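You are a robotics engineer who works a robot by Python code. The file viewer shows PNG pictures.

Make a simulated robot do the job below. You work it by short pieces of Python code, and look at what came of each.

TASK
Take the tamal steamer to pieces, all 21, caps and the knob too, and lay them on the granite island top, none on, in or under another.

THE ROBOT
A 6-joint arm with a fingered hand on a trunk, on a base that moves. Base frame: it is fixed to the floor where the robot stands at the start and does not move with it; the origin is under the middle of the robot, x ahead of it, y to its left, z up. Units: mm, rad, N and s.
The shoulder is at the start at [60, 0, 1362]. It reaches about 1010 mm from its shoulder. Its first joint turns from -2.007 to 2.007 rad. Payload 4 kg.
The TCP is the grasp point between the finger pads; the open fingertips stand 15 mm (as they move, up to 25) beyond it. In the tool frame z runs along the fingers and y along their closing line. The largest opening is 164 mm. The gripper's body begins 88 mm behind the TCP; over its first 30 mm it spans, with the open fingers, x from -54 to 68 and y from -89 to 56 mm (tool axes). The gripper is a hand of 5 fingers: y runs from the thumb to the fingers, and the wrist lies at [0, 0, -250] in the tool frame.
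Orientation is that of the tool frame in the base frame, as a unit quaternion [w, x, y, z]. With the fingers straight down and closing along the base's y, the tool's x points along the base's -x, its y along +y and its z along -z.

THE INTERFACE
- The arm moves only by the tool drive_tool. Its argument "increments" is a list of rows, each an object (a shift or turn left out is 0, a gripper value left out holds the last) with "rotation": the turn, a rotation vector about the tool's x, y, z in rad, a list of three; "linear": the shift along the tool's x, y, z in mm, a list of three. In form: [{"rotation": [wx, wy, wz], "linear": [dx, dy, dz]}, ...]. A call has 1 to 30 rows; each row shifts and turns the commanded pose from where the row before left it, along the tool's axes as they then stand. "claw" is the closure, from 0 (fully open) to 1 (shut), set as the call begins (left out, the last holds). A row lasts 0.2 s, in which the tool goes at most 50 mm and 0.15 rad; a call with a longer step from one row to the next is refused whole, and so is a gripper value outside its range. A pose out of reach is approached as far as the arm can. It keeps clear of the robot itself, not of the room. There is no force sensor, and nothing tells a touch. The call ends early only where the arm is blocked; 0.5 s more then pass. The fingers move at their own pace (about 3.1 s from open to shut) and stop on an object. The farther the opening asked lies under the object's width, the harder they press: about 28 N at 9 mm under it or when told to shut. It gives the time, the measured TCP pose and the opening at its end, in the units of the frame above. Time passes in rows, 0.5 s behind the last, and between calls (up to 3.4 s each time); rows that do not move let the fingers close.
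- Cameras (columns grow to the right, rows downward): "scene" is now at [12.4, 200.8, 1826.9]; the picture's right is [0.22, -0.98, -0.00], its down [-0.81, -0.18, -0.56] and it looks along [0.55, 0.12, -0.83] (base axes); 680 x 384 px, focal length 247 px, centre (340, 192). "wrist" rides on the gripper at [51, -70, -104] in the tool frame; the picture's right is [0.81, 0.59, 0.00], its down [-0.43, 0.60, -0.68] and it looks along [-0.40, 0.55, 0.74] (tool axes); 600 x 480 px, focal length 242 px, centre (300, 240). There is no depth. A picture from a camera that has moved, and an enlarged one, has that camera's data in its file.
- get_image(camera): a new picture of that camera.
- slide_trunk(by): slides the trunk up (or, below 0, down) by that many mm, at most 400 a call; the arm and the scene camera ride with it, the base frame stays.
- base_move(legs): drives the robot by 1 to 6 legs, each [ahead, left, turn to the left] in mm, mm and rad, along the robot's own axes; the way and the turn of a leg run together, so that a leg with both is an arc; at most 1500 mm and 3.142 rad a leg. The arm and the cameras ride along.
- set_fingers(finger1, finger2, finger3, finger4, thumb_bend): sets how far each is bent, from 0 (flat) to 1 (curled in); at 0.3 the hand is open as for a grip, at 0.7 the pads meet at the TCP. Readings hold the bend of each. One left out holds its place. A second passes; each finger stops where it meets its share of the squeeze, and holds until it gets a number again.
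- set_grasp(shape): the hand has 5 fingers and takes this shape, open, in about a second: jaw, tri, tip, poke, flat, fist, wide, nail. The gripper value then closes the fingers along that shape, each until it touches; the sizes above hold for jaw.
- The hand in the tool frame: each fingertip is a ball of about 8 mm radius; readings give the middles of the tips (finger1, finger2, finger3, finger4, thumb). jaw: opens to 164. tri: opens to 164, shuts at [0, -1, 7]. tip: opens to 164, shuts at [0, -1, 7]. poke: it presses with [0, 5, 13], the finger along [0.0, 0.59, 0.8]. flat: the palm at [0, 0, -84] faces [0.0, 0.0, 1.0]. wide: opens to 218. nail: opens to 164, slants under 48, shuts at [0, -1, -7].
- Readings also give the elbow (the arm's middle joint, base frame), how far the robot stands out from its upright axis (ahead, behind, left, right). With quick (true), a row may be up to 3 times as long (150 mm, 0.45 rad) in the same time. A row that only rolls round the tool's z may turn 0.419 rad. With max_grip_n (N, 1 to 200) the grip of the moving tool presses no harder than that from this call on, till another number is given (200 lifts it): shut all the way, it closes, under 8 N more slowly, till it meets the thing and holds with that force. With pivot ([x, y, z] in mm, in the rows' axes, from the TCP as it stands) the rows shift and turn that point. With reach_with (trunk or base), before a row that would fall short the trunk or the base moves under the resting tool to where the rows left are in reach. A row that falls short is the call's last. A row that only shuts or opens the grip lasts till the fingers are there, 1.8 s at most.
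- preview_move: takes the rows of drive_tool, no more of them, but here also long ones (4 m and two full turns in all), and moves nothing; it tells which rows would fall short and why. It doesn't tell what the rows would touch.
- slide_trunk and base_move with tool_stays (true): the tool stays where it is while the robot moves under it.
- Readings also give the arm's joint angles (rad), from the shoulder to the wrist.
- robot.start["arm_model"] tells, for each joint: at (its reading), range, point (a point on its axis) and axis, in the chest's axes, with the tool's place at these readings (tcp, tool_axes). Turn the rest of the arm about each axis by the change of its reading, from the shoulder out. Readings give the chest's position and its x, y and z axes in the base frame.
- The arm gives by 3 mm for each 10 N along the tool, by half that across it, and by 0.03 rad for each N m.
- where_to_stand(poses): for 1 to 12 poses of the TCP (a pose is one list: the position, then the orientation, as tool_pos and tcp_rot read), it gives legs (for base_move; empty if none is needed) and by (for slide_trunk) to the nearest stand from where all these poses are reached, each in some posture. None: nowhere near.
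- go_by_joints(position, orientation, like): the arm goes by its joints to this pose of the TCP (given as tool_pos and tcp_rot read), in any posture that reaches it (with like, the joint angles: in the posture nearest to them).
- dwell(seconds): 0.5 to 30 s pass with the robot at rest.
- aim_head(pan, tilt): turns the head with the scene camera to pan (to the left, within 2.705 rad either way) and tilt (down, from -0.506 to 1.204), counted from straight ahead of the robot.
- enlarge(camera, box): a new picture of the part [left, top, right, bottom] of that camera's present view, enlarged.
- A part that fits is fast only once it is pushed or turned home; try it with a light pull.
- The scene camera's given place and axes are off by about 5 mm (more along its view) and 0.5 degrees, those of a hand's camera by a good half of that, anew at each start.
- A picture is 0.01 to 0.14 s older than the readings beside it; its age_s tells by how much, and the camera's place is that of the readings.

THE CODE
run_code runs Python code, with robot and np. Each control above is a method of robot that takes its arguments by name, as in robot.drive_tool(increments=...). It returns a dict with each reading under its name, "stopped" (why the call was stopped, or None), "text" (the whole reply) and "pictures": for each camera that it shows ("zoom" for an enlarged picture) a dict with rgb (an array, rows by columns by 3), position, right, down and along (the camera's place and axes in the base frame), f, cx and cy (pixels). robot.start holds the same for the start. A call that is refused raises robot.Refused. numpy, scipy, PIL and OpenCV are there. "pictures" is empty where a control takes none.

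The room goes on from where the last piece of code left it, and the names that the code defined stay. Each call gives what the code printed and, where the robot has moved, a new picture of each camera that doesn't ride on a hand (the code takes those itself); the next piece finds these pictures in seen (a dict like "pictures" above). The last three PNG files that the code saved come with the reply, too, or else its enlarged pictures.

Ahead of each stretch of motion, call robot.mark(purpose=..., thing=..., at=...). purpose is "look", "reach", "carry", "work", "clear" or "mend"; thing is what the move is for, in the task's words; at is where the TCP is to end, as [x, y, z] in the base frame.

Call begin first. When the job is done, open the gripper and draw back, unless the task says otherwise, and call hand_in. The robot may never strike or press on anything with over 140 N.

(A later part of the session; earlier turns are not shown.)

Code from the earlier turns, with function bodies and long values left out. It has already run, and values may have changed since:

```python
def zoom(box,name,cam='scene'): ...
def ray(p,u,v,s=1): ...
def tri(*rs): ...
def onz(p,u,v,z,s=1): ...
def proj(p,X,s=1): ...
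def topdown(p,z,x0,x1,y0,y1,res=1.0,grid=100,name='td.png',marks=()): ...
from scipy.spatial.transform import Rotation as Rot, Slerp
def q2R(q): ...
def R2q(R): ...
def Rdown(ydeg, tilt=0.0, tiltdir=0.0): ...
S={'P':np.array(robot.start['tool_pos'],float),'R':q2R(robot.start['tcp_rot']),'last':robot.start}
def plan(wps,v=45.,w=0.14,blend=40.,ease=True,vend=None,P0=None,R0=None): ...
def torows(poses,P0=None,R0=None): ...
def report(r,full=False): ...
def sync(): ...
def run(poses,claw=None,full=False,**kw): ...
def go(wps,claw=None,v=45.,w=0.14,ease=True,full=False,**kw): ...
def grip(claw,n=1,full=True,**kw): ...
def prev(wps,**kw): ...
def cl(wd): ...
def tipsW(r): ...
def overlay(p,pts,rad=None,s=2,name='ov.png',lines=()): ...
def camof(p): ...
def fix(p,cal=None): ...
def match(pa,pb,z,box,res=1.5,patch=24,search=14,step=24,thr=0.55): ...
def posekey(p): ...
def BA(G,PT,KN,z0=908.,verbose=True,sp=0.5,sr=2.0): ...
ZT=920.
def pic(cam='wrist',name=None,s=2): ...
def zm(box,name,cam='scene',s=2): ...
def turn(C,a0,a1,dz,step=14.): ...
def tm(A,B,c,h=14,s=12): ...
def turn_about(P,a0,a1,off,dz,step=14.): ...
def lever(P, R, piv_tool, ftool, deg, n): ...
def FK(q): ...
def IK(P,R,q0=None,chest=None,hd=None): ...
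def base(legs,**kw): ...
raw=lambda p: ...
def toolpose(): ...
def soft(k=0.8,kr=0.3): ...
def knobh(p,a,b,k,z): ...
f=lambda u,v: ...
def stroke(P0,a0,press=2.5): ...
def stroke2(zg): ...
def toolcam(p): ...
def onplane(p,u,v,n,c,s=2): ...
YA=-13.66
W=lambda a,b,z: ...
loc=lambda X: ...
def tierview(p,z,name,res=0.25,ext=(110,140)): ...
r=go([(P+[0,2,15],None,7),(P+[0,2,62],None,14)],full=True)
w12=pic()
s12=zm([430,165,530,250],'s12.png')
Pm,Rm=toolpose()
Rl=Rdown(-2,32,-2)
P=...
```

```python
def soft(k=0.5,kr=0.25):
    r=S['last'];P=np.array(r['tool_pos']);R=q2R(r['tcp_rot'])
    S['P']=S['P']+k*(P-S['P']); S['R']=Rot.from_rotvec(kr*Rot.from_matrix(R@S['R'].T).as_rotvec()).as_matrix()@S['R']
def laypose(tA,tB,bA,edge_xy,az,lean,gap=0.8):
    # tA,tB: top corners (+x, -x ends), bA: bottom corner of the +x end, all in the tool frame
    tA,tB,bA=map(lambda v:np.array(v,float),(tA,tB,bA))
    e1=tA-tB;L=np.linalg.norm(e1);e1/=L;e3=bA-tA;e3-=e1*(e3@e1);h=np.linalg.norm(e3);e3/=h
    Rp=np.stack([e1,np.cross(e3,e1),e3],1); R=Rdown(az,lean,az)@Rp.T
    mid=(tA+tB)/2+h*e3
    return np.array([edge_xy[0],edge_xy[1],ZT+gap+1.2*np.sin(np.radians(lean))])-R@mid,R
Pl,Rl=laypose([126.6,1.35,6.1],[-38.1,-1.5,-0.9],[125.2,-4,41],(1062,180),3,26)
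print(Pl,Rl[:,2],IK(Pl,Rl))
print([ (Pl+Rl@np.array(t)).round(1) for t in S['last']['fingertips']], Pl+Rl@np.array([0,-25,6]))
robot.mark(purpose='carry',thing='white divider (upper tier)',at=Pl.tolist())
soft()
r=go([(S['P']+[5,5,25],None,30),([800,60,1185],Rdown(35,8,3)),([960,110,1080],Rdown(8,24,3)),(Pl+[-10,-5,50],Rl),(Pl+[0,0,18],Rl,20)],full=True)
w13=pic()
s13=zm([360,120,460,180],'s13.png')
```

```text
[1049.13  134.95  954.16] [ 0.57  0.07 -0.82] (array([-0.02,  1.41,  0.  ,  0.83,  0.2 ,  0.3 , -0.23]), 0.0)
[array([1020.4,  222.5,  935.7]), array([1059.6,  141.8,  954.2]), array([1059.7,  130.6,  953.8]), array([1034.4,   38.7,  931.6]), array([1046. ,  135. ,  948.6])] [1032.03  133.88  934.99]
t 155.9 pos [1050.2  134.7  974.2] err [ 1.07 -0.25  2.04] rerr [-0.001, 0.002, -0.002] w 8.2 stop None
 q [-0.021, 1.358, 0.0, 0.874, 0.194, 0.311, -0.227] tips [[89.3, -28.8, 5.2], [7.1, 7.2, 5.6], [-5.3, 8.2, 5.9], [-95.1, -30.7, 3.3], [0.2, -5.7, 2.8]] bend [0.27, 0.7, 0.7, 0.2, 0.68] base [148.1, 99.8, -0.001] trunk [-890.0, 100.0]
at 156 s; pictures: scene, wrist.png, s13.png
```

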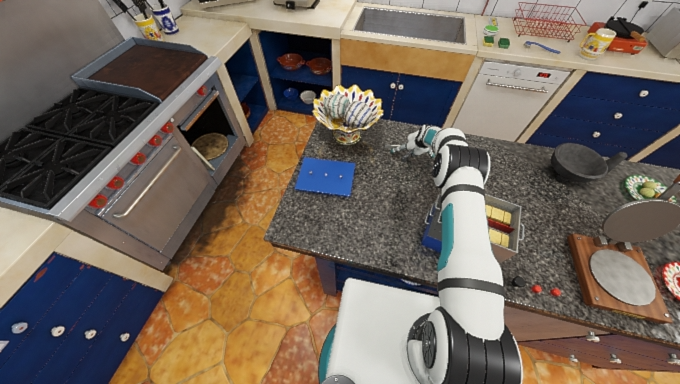

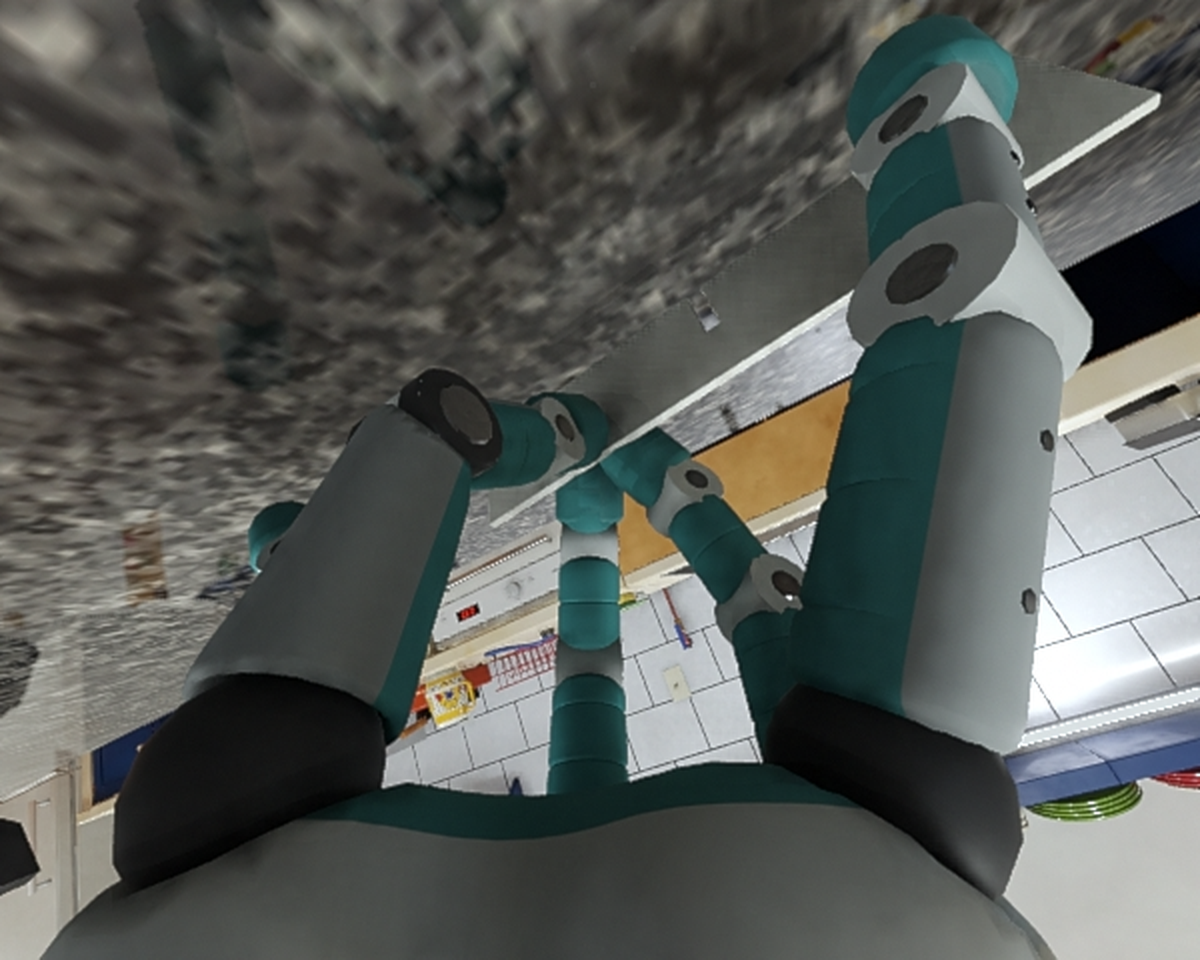

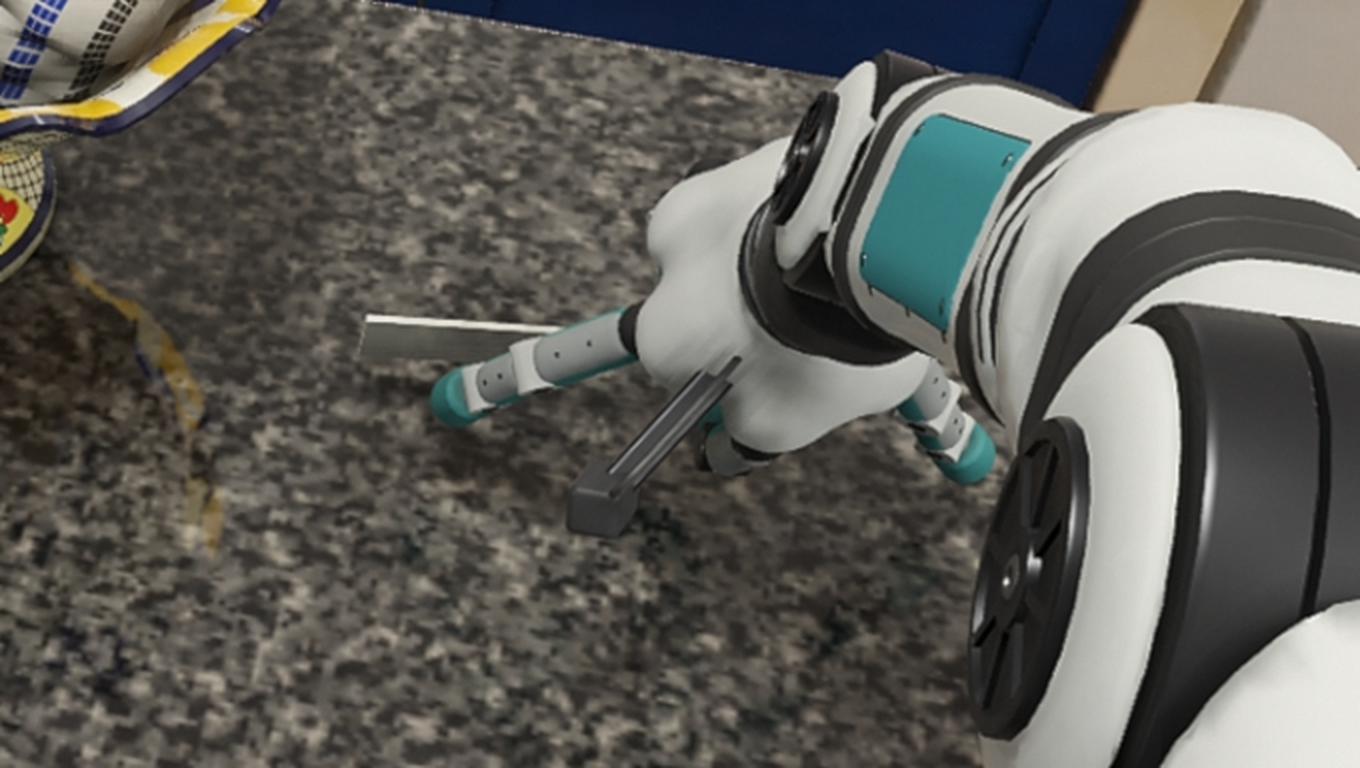

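```python
soft()
r=go([(Pl+[0,0,0.5],Rl,8)])
r=grip(cl(34),full=True)
w13=pic(name='wa.png')
robot.mark(purpose='clear',thing='white divider (upper tier)',at=(Pl+[-40,0,60]).tolist())
r=go([(Pl+[-12,0,-2],Rl,5),(Pl+[-28,0,0],Rl,8),(Pl+[-45,0,40],Rl,25)])
s13=zm([360,120,460,180],'s13.png')
w14=pic()
```

```text
t 157.2 pos [1048.3  134.   954.5] err [-0.83 -0.95 -0.16] rerr [-0.001, 0.002, -0.002] w 8.2 stop None
t 158.9 pos [1048.3  134.   954.6] err [-0.83 -0.95 -0.06] rerr [-0.001, -0.0, -0.002] w 33.4 stop None
 q [-0.021, 1.4, 0.0, 0.841, 0.202, 0.302, -0.236] tips [[112.0, -35.7, -10.2], [15.0, 20.4, 6.8], [-14.3, 20.9, 6.7], [-108.9, -36.1, -8.0], [-1.0, -24.7, 6.2]] bend [0.0, 0.62, 0.62, 0.08, 0.62] base [148.1, 99.8, -0.001] trunk [-890.0, 100.0]
t 160.8 pos [1003.6  132.8  992.3] err [-0.53 -2.15 -1.86] rerr [-0.001, -0.0, -0.002] w 33.4 stop None
at 161 s; pictures: scene, wa.png, s13.png, wrist.png
```

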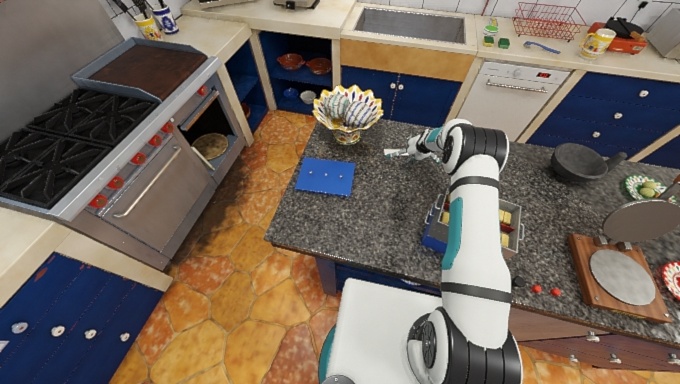

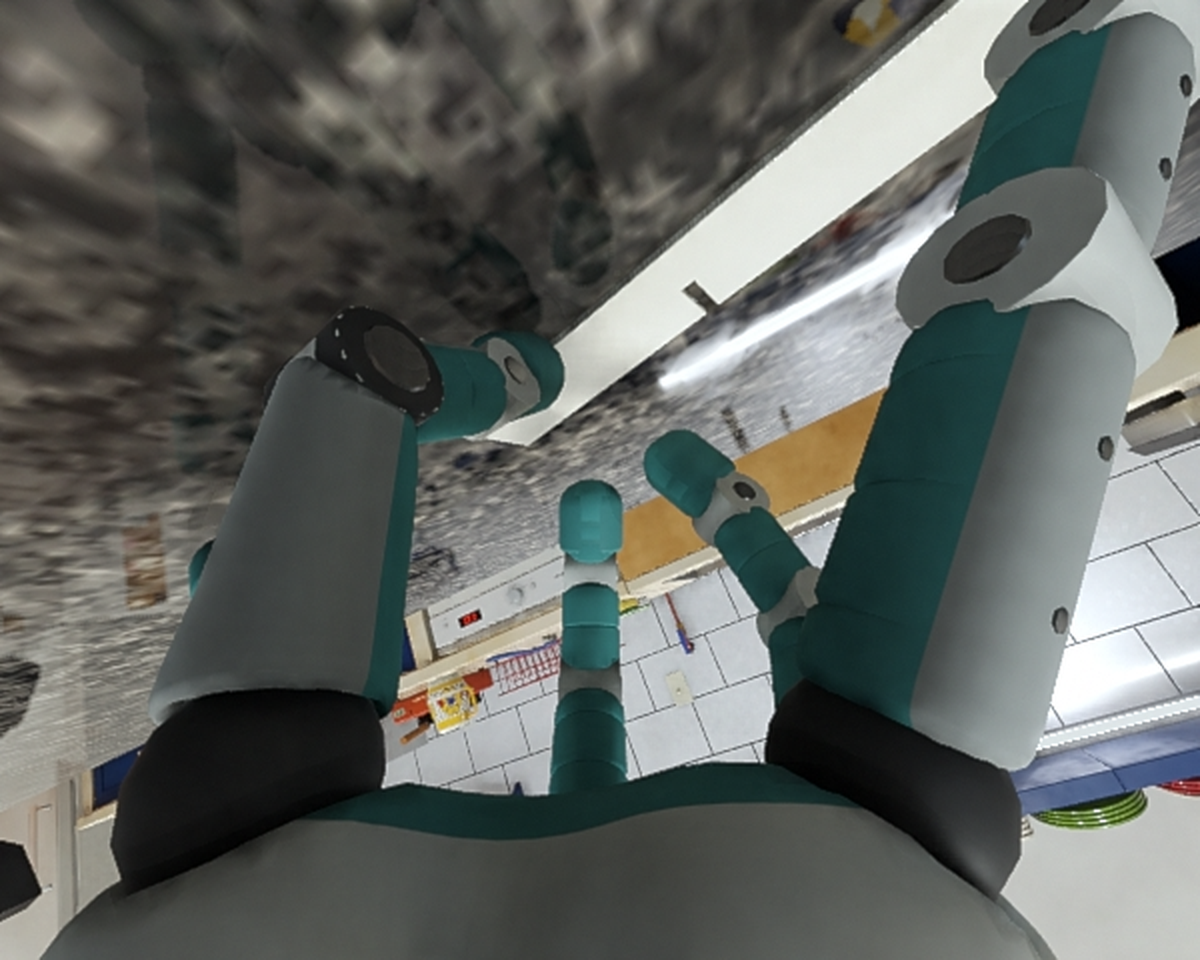

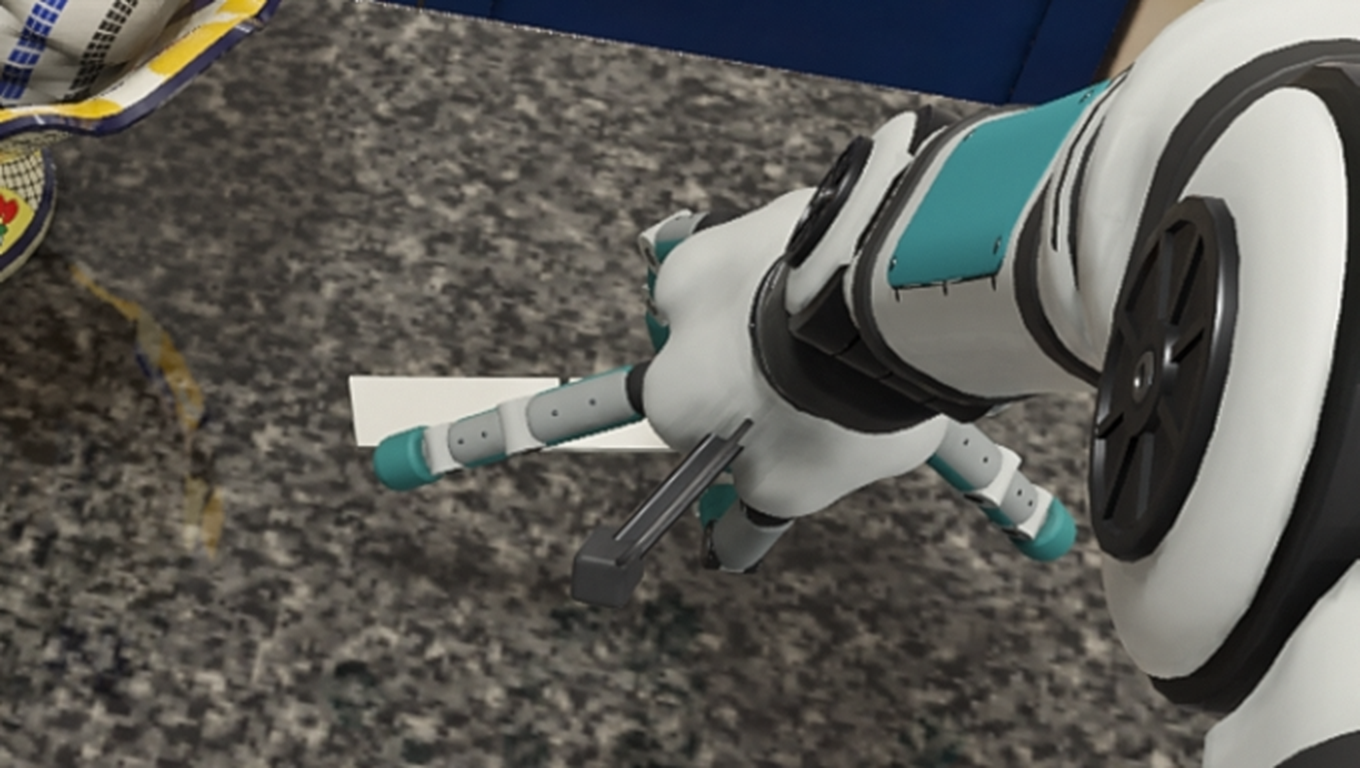

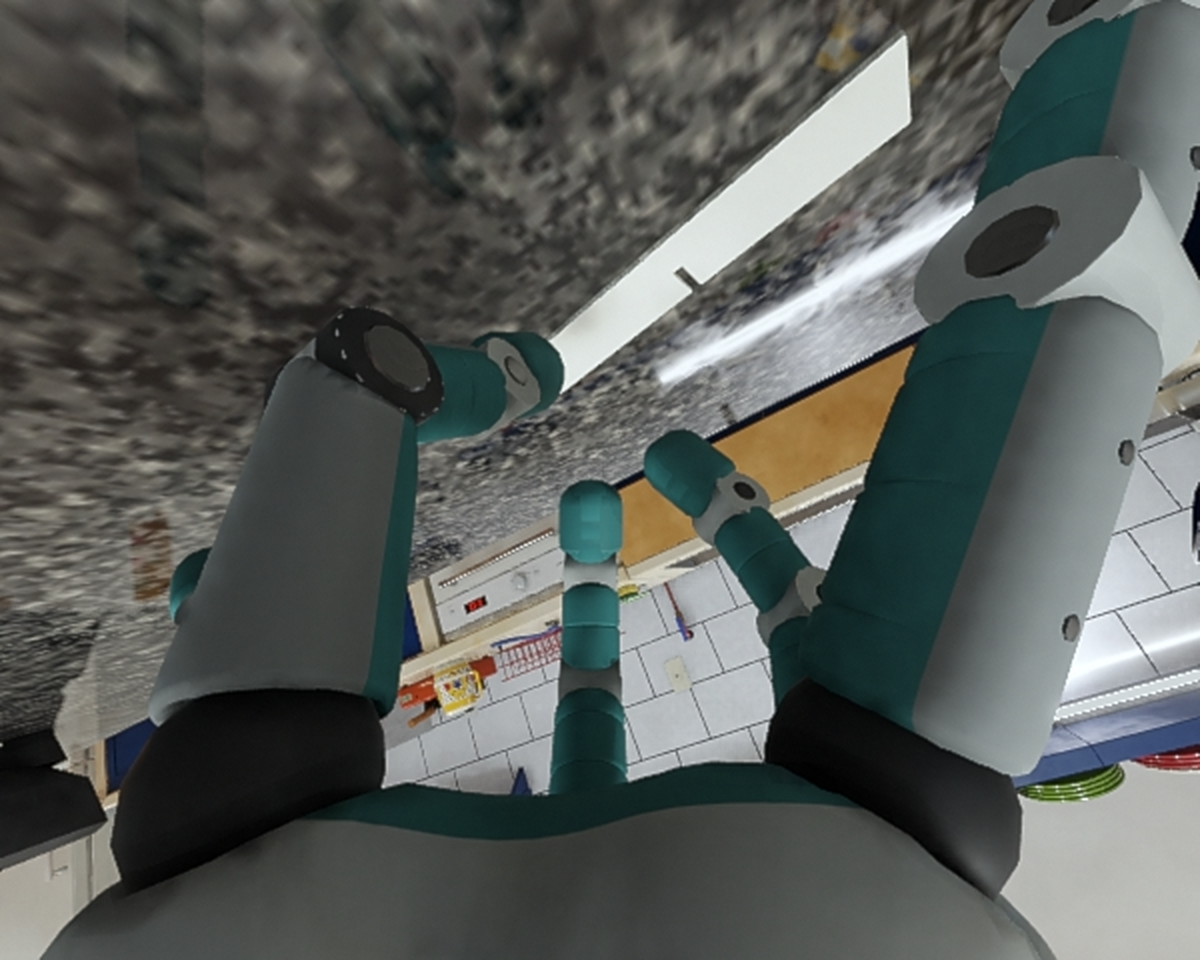

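```python
print([onz(s13,*uv,922,2) for uv in [(350,377),(357,445),(560,380)]],onz(w14,905,35,922,2),onz(w14,911,122,922,2))
robot.mark(purpose='reach',thing='red divider (upper tier)',at=W(2,-26,1104).tolist())
soft()
r=go([([900,90,1120],Rdown(0,20,3)),([760,10,1185],Rdown(-8,6,3)),(W(2,-26,1170),Rdown(YA)),(W(2,-26,1135),Rdown(YA),25)],claw=cl(14))
w10=pic()
print(loc(np.array(r['tool_pos'])))
overlay(w10,[],lines=[[W(0.5,b,1103) for b in (-112,112)]],name='wrist.png')
```

```text
[array([1053.67,  260.64,  922.  ]), array([1018.86,  254.1 ,  922.  ]), array([1069.25,  180.54,  922.  ])] [1021.95  255.    922.  ] [1056.93  262.38  922.  ]
t 164.8 pos [ 638.5  -94.3 1133.7] err [ 0.2   1.84 -1.3 ] rerr [-0.002, -0.001, -0.003] w 13.4 stop None
[   1.76  -24.17 1133.7 ]
at 165 s; pictures: scene, wrist.png
```

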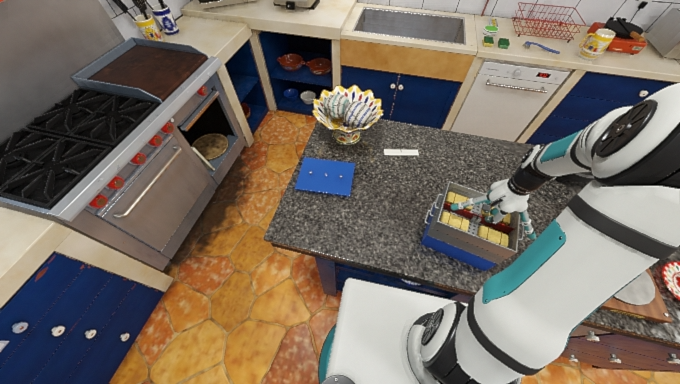

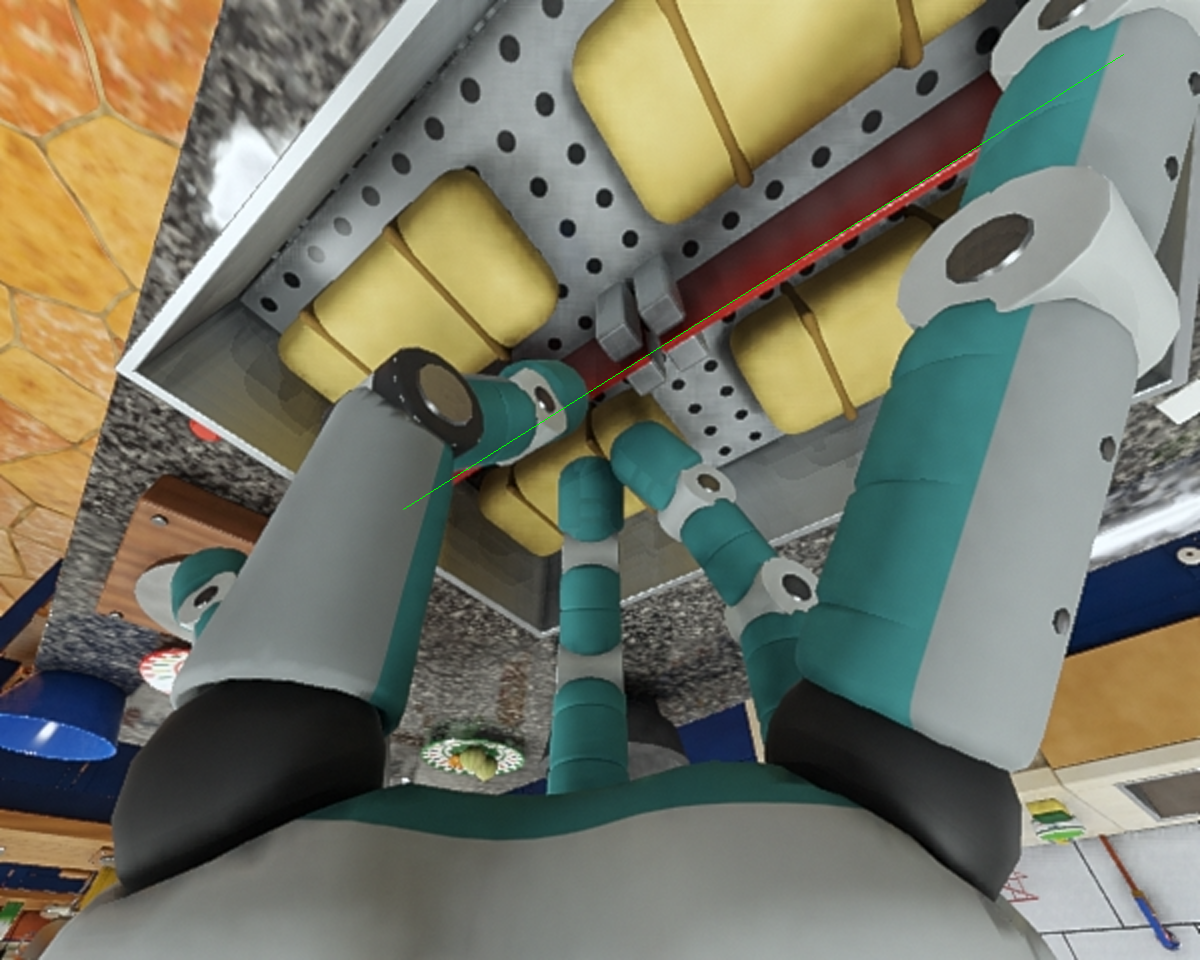

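```python
r=go([(W(2.7,-27,1104.3),Rdown(YA),10)])
print(loc(np.array(r['tool_pos'])))
r=grip(1.0,n=1,max_grip_n=15)
robot.mark(purpose='work',thing='red divider (upper tier)',at=W(2,-27,1168).tolist())
P=S['P'].copy()
r=go([(P+[0,0,15],None,7),(P+[0,0,66],None,14)],full=True)
w12=pic()
s12=zm([430,165,540,250],'s12.png')
```

```text
t 166.3 pos [ 638.8  -98.4 1103.4] err [ 0.05 -1.13 -0.9 ] rerr [-0.002, -0.001, -0.004] w 13.9 stop None
[   3.02  -28.08 1103.4 ]
t 167.4 pos [ 638.   -97.5 1103.2] err [-0.75 -0.23 -1.1 ] rerr [0.0, 0.0, -0.003] w 0.1 stop None
 q [0.435, 0.482, 0.0, 2.026, -0.002, 0.632, -0.194] tips [[107.1, -35.1, -5.5], [4.0, 6.8, 6.9], [-7.0, 5.8, 8.2], [-108.8, -34.9, -8.5], [0.0, -7.0, 6.1]] bend [0.1, 0.7, 0.69, 0.09, 0.7] base [148.1, 99.8, -0.001] trunk [-890.0, 100.0]
t 169.3 pos [ 640.3  -97.4 1170. ] err [ 1.55 -0.13 -0.3 ] rerr [0.006, 0.002, 0.0] w 1.1 stop None
 q [0.436, 0.353, 0.0, 2.005, 0.005, 0.787, -0.202] tips [[88.7, -28.2, 4.8], [4.8, 8.0, 6.8], [-6.1, 7.1, 7.8], [-98.6, -32.2, 0.5], [0.4, -6.7, 5.0]] bend [0.28, 0.7, 0.69, 0.17, 0.69] base [148.2, 99.8, -0.001] trunk [-890.0, 100.0]
at 169 s; pictures: scene, wrist.png, s12.png
```

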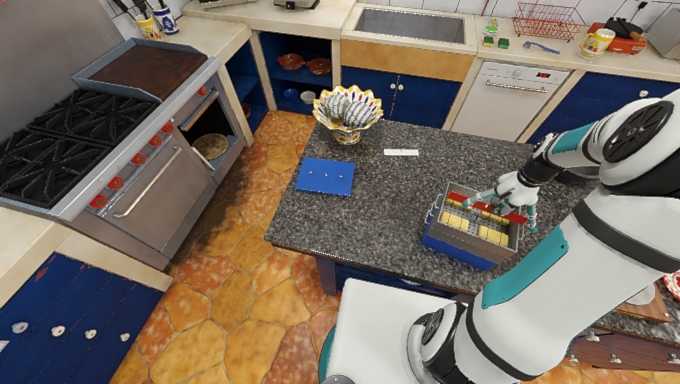

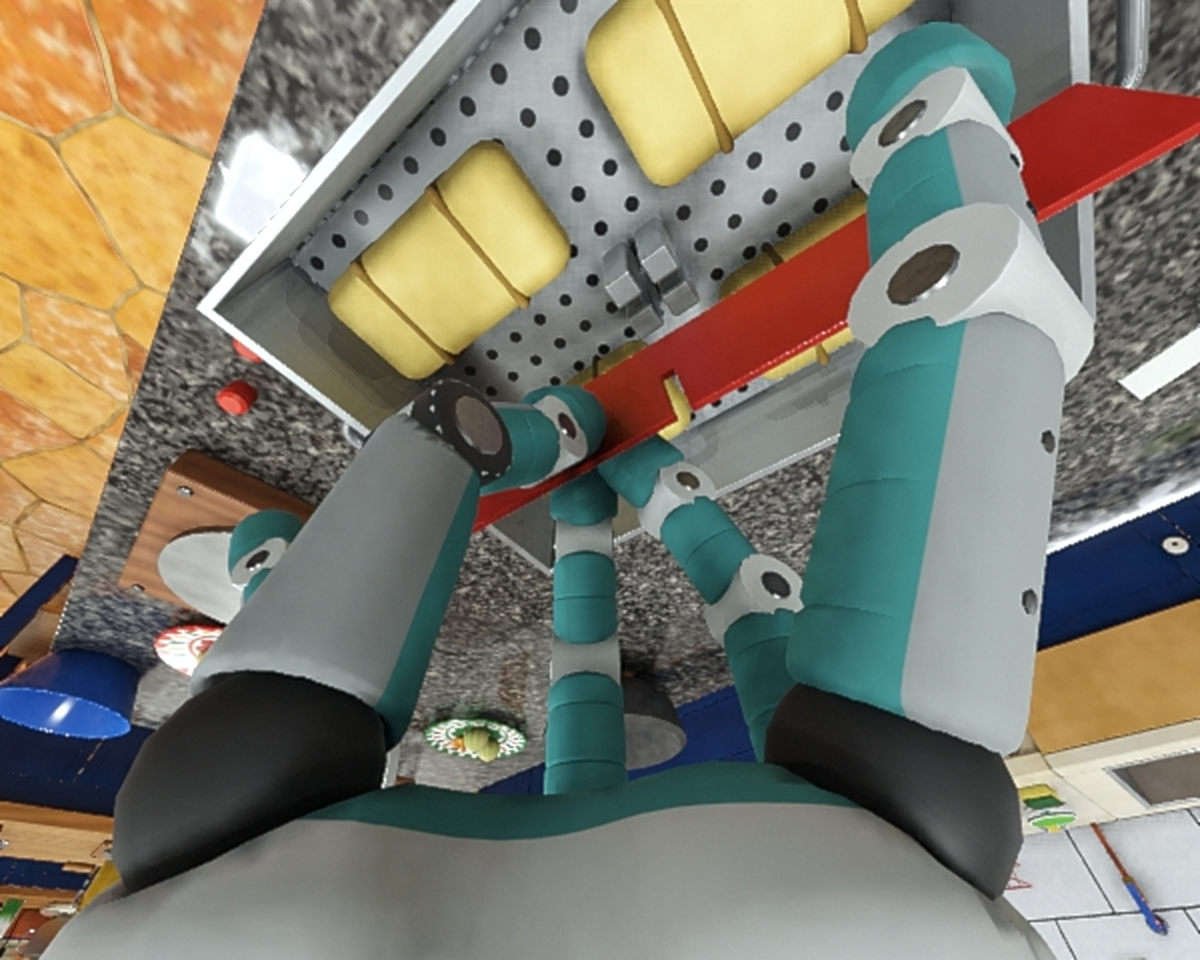

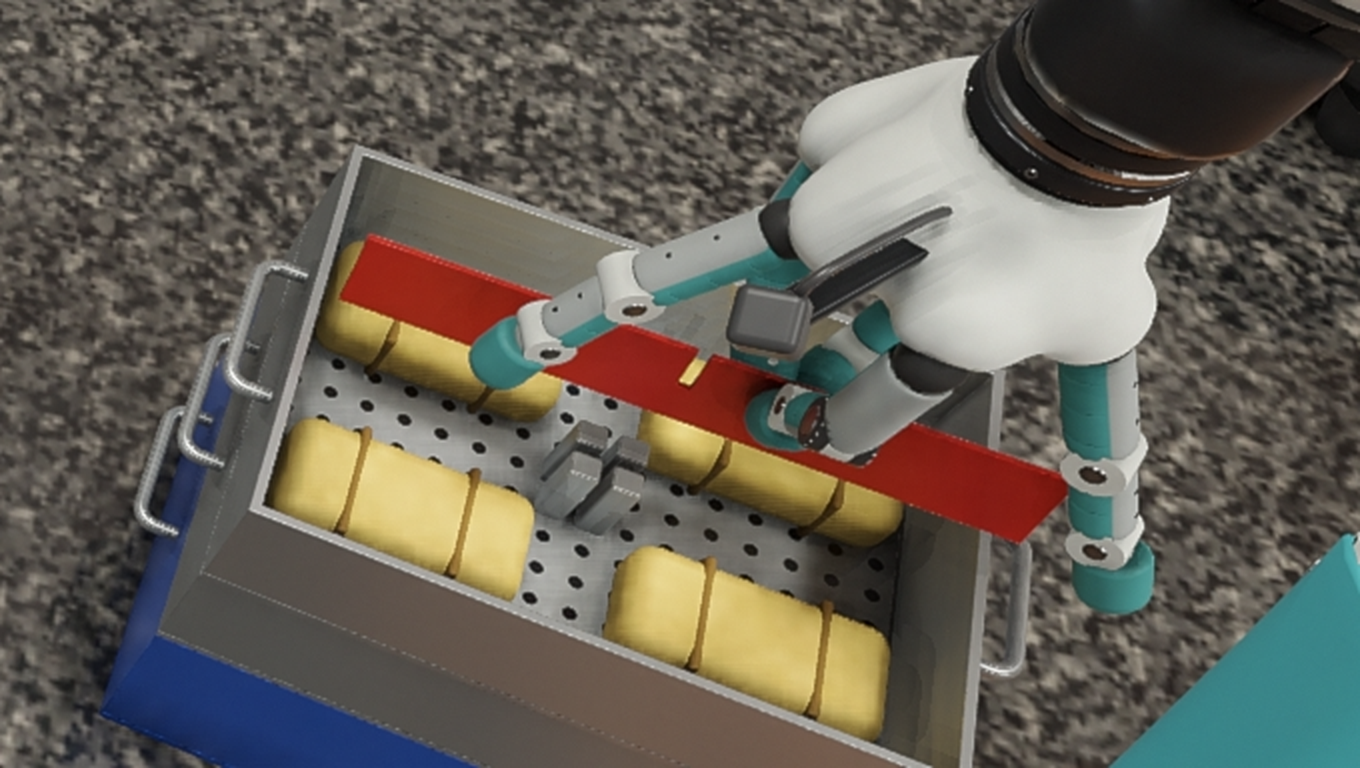

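```python
Pm,Rm=toolpose()
for n,a,b in [('bot +x',(342,299),(1077,83)),('notch top',(704,360),(688,421)),('notch bot',(686,383),(670,375))]:
    X,e=tri(ray(s12,*a,2),ray(w12,*b,2)); print(n,Rm.T@(X-Pm),e)
for n,a in [('top +x',(368,236)),('bot +x',(342,299)),('bot -x',(1019,541))]:
    X=onplane(s12,*a,Rm[:,1],Rm[:,1]@Pm); print(n,Rm.T@(X-Pm))
tierview(w12,1084,'tv1.png')
```

```text
bot +x [136.54   3.68  45.  ] [0.1, 0.1]
notch top [21.64 15.78 20.3 ] [1.9, 1.9]
notch bot [26.94 -1.98 16.05] [0.3, 0.3]
top +x [142.3    0.     2.14]
bot +x [137.39  -0.    40.6 ]
bot -x [-93.34   0.    37.53]
at 169 s; pictures: tv1.png
```

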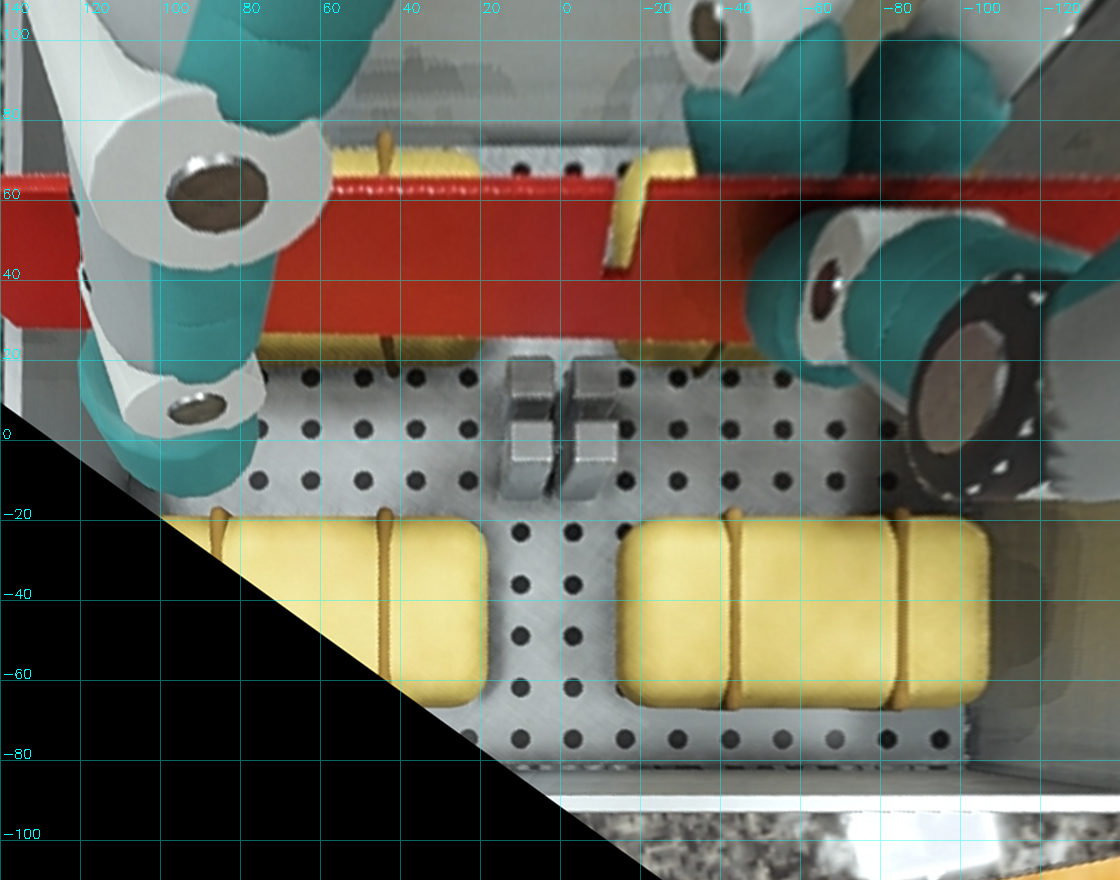

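```python
Pl,Rl=laypose([139,3.5,7],[-86,-2.3,-1],[137.7,3,42],(993,175),5,31)
print(Pl,Rl[:,2],IK(Pl,Rl),IK(Pl+[-10,-5,50],Rl))
print([ (Pl+Rl@np.array(t)).round(1) for t in S['last']['fingertips']], Pl+Rl@np.array([0,-25,6]))
robot.mark(purpose='carry',thing='red divider (upper tier)',at=Pl.tolist())
soft()
r=go([(S['P']+[8,8,22],None,30),([780,70,1185],Rdown(-4,8,3)),([910,130,1070],Rdown(3,24,5)),(Pl+[-10,-5,50],Rl),(Pl+[0,0,20],Rl,20)],full=True)
w13=pic()
```

```text
[976.34 146.84 953.23] [ 0.52  0.08 -0.85] (array([-0.04,  1.21,  0.  ,  1.23,  0.39,  0.16, -0.45]), 0.0) (array([-0.03,  1.08,  0.  ,  1.34,  0.37,  0.18, -0.44]), 0.0)
[array([943.7, 232.4, 935.8]), array([986. , 153. , 951.8]), array([987.2, 142.1, 950.2]), array([962. ,  45.9, 934.2]), array([973.2, 147. , 945.5])] [958.36 144.84 934.96]
t 173.5 pos [977.4 146.5 973.8] err [ 1.06 -0.34  0.57] rerr [-0.002, 0.0, -0.003] w 1.6 stop None
 q [-0.04, 1.159, 0.0, 1.265, 0.342, 0.173, -0.4] tips [[87.9, -27.9, 4.7], [4.3, 5.6, 5.8], [-7.3, 6.2, 6.9], [-98.6, -32.2, 0.5], [0.0, -6.8, 6.0]] bend [0.28, 0.7, 0.69, 0.17, 0.69] base [148.1, 99.8, -0.001] trunk [-890.0, 100.0]
at 174 s; pictures: scene, wrist.png
```

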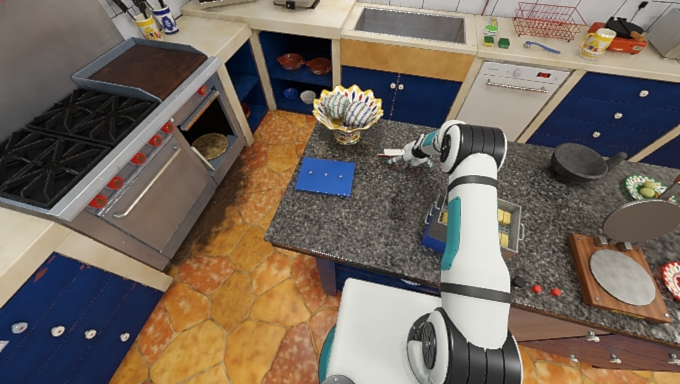

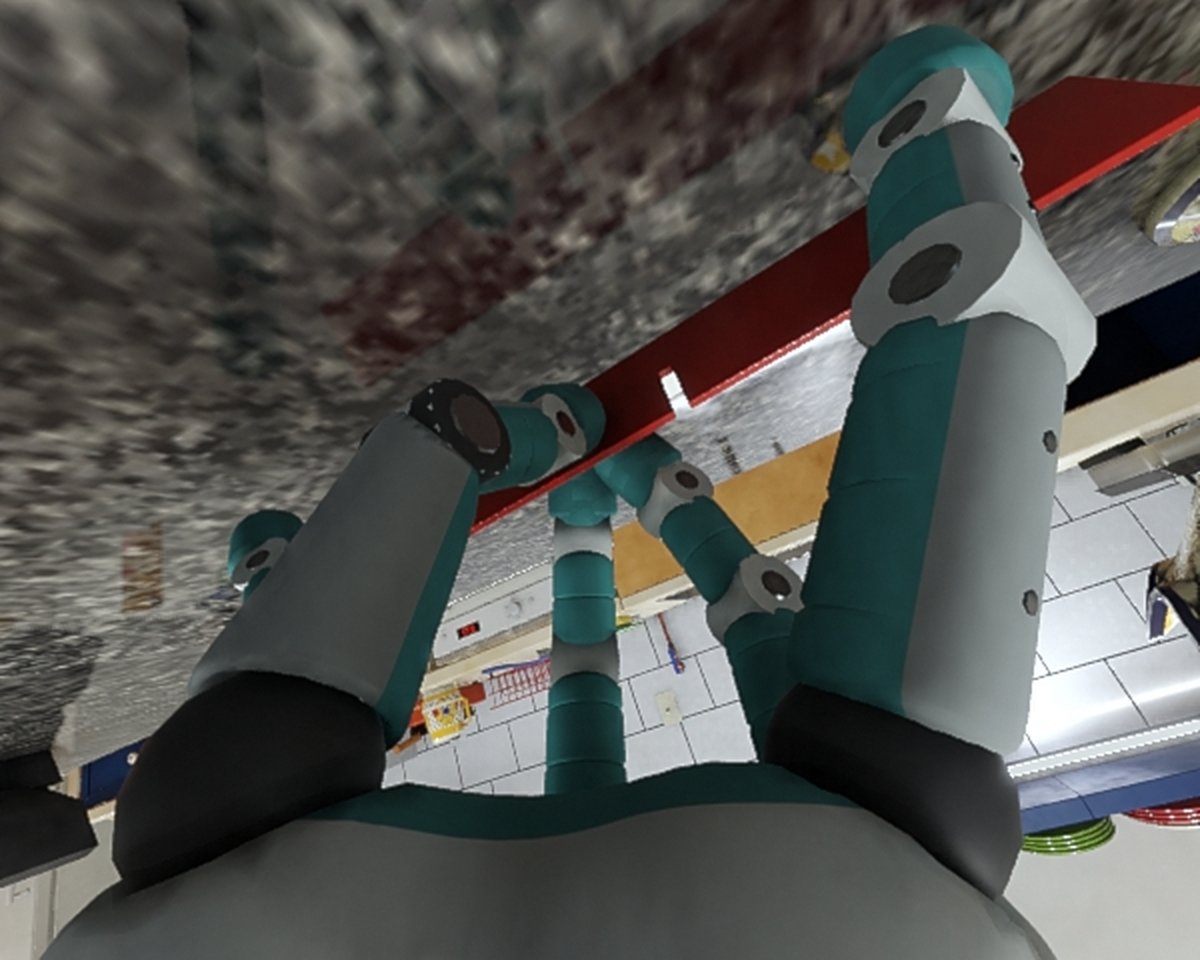

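```python
def laydown(Pl,Rl,name,az):
    d=np.array([np.cos(np.radians(az)),np.sin(np.radians(az)),0])
    soft(); go([(Pl+[0,0,0.3],Rl,8)]); grip(cl(34),full=False)
    robot.mark(purpose='clear',thing=name,at=(Pl-45*d+[0,0,40]).tolist())
    return [(Pl-12*d+[0,0,-2],Rl,6),(Pl-28*d,Rl,10),(Pl-45*d+[0,0,40],Rl,25)]
wp=laydown(Pl,Rl,'red divider (upper tier)',5)
r=go(wp)
def ballpose(yball,a,b,z,tilt):
    # pose that puts the tool point (0,yball,6.3) at tier coordinates (a,b,z); tilt>0: fingers lean toward +a
    R=Rdown(YA,tilt,YA); return W(a,b,z)-R@np.array([0,yball,6.3]),R
Pe,Re=ballpose(37.2,75.5,-59,1095,13)
print(loc(Pe),loc(Pe+Re@np.array([0,-46,6.3])))
robot.mark(purpose='reach',thing='tamal (upper tier, far right)',at=Pe.tolist())
r=go([([860,90,1110],Rdown(-2,22,0)),([760,-20,1185],Rdown(-8,16,-8)),(Pe+[0,0,85],Re),(Pe+[0,0,48],Re,25)],claw=cl(76),full=True)
w10=pic()
tierview(w10,1084,'tv1.png')
s13=zm([360,130,460,190],'s13.png')
```

```text
t 175.6 pos [974.8 146.5 954.1] err [-1.54 -0.34  0.57] rerr [-0.001, 0.0, -0.006] w 1.7 stop None
t 177.5 pos [974.8 146.5 954.3] err [-1.54 -0.34  0.77] rerr [-0.001, 0.0, -0.006] w 32.4 stop None
t 179.4 pos [932.5 143.1 992.2] err [ 0.99  0.18 -1.03] rerr [-0.001, 0.0, -0.006] w 32.4 stop None
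[  37.84  -59.   1092.77] [  -5.57  -59.   1076.28]
t 182.7 pos [ 663.1 -138.  1139.8] err [-2.23 -1.33 -0.97] rerr [-0.003, 0.0, 0.003] w 74.5 stop None
 q [0.515, 0.391, 0.0, 2.068, 0.136, 0.466, -0.394] tips [[113.1, -37.0, -11.5], [27.4, 36.8, 7.1], [-27.5, 38.6, 6.6], [-112.0, -37.7, -10.6], [0.5, -46.3, 8.0]] bend [0.0, 0.52, 0.51, 0.0, 0.52] base [148.1, 99.8, -0.001] trunk [-890.0, 100.0]
at 183 s; pictures: scene, wrist.png, tv1.png, s13.png
```

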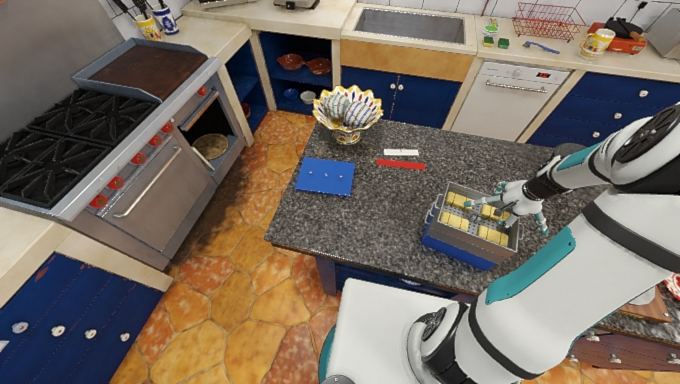

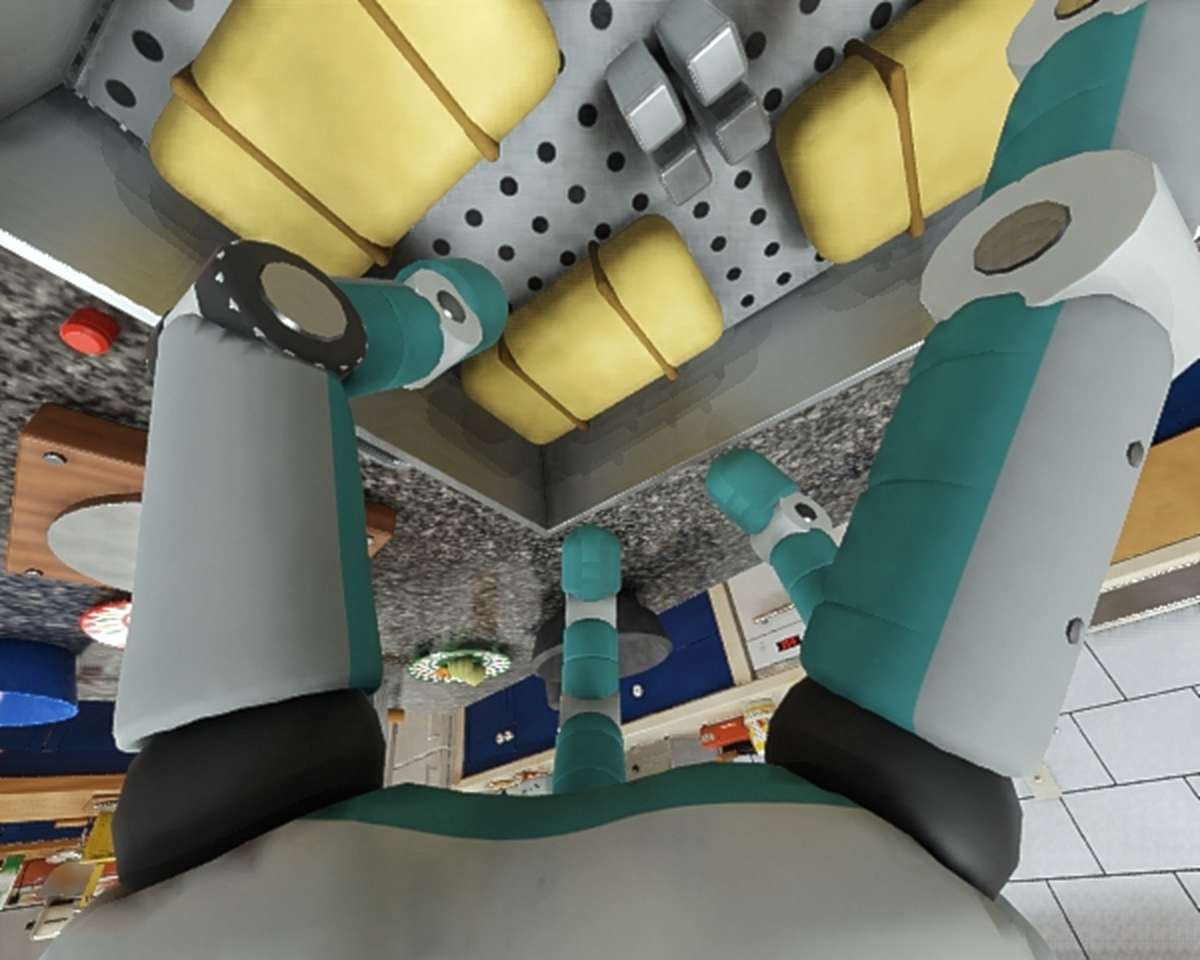

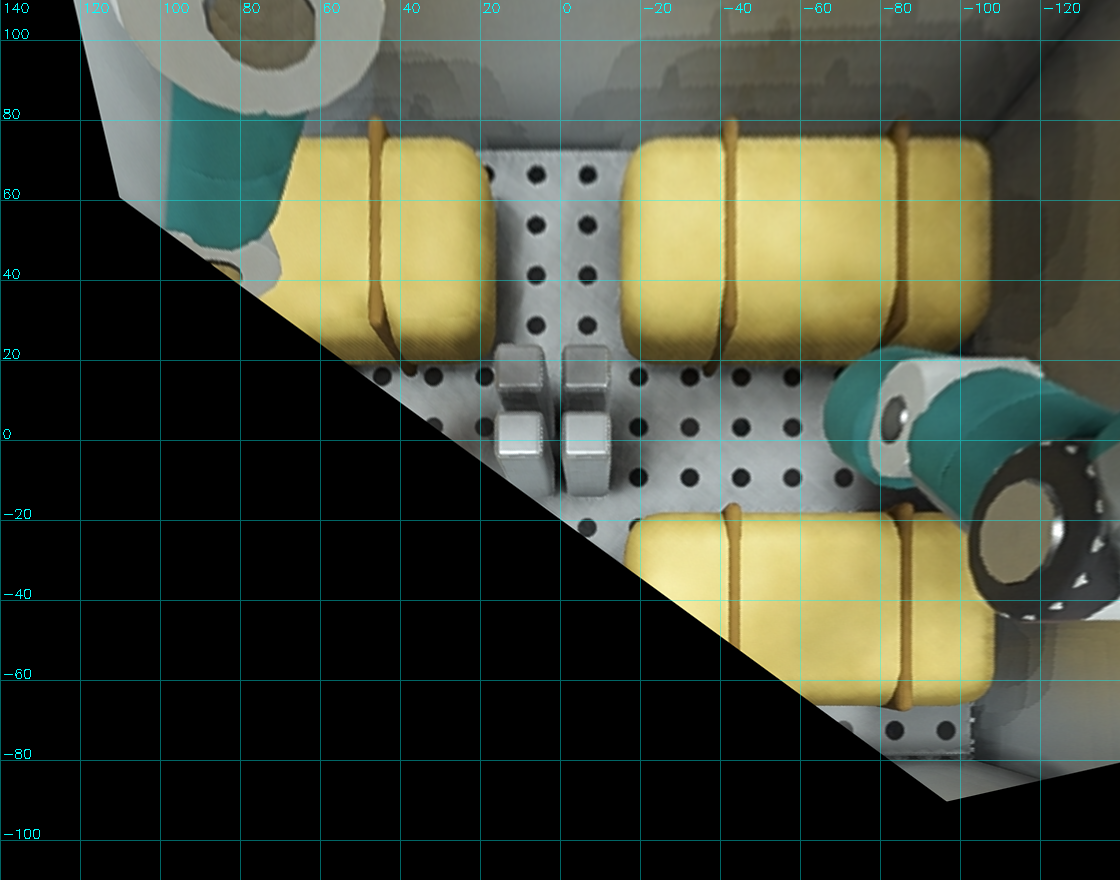

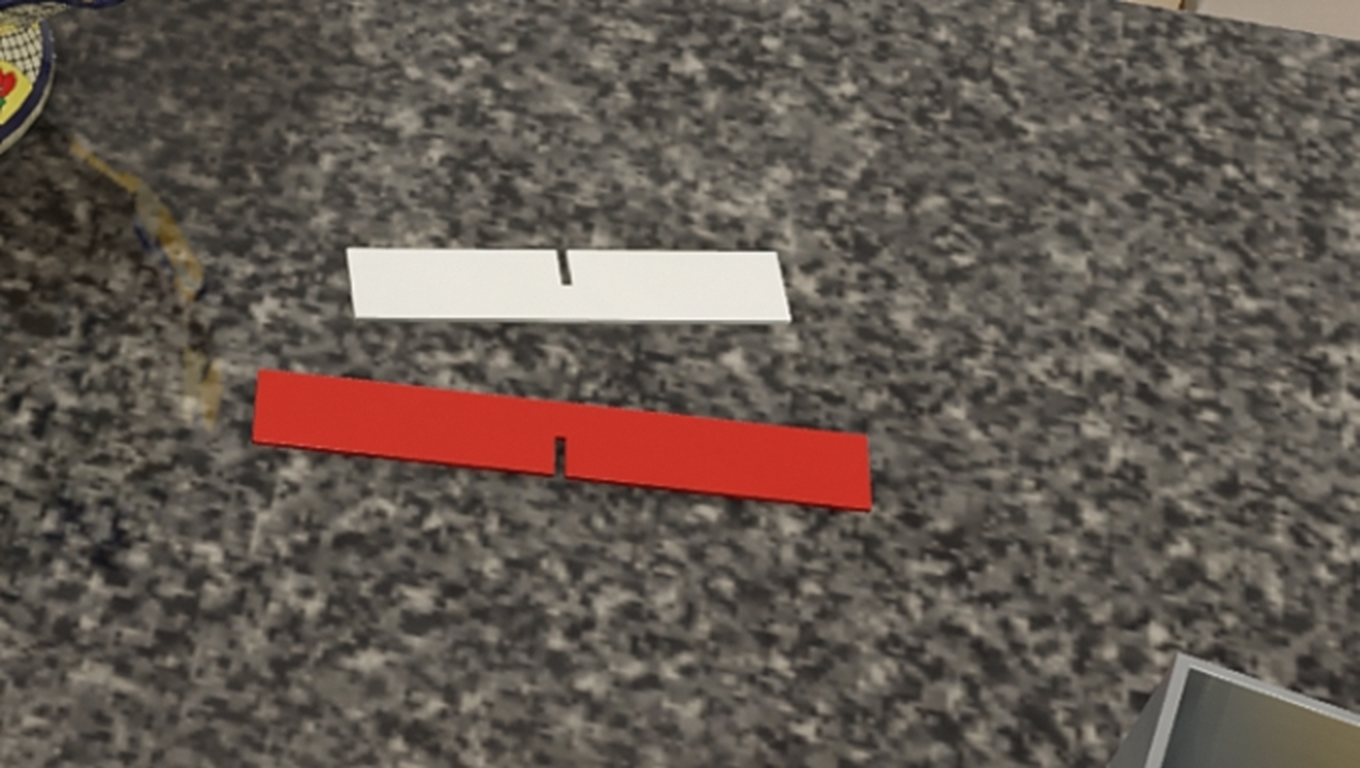

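```python
print([loc(onz(w10,*uv,1117,2)) for uv in [(548,529),(700,452),(900,351)]],[loc(onz(w10,*uv,1092.5,2)) for uv in [(672,375),(585,426),(603,287),(506,357)]])
soft()
r=go([(Pe+[0,0,14],Re,18),(Pe+[0,0,0.5],Re,8)],full=True)
print(loc(np.array(r['tool_pos'])),[loc(t).round(1) for t in tipsW(r)])
w11=pic()
s12=zm([450,175,540,245],'s12.png')
```

```text
[array([  86.26, -115.09, 1117.  ]), array([  86.38,  -44.16, 1117.  ]), array([  86.63,   23.91, 1117.  ])] [array([  69.89,  -40.68, 1092.5 ]), array([  69.61,  -79.94, 1092.5 ]), array([  25.04,  -40.37, 1092.5 ]), array([  25.03,  -79.58, 1092.5 ])]
t 184.4 pos [ 664.9 -136.3 1098.4] err [-0.43  0.37  5.13] rerr [-0.006, -0.012, 0.004] w 75.2 stop None
 q [0.515, 0.483, 0.0, 2.072, 0.182, 0.361, -0.442] tips [[113.1, -37.0, -11.5], [26.5, 36.5, 6.5], [-27.0, 36.1, 6.3], [-112.0, -37.7, -10.6], [0.6, -45.0, 5.9]] bend [0.0, 0.52, 0.52, 0.0, 0.52] base [148.1, 99.8, -0.001] trunk [-890.0, 100.0]
[  37.33  -58.75 1098.4 ] [array([  -1.8,   54.2, 1100.4]), array([  74.2,  -32.1, 1100.7]), array([  74. ,  -85.6, 1101. ]), array([  -1.4, -170.9, 1100.1]), array([  -5. ,  -58.4, 1082. ])]
at 185 s; pictures: scene, wrist.png, s12.png
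```

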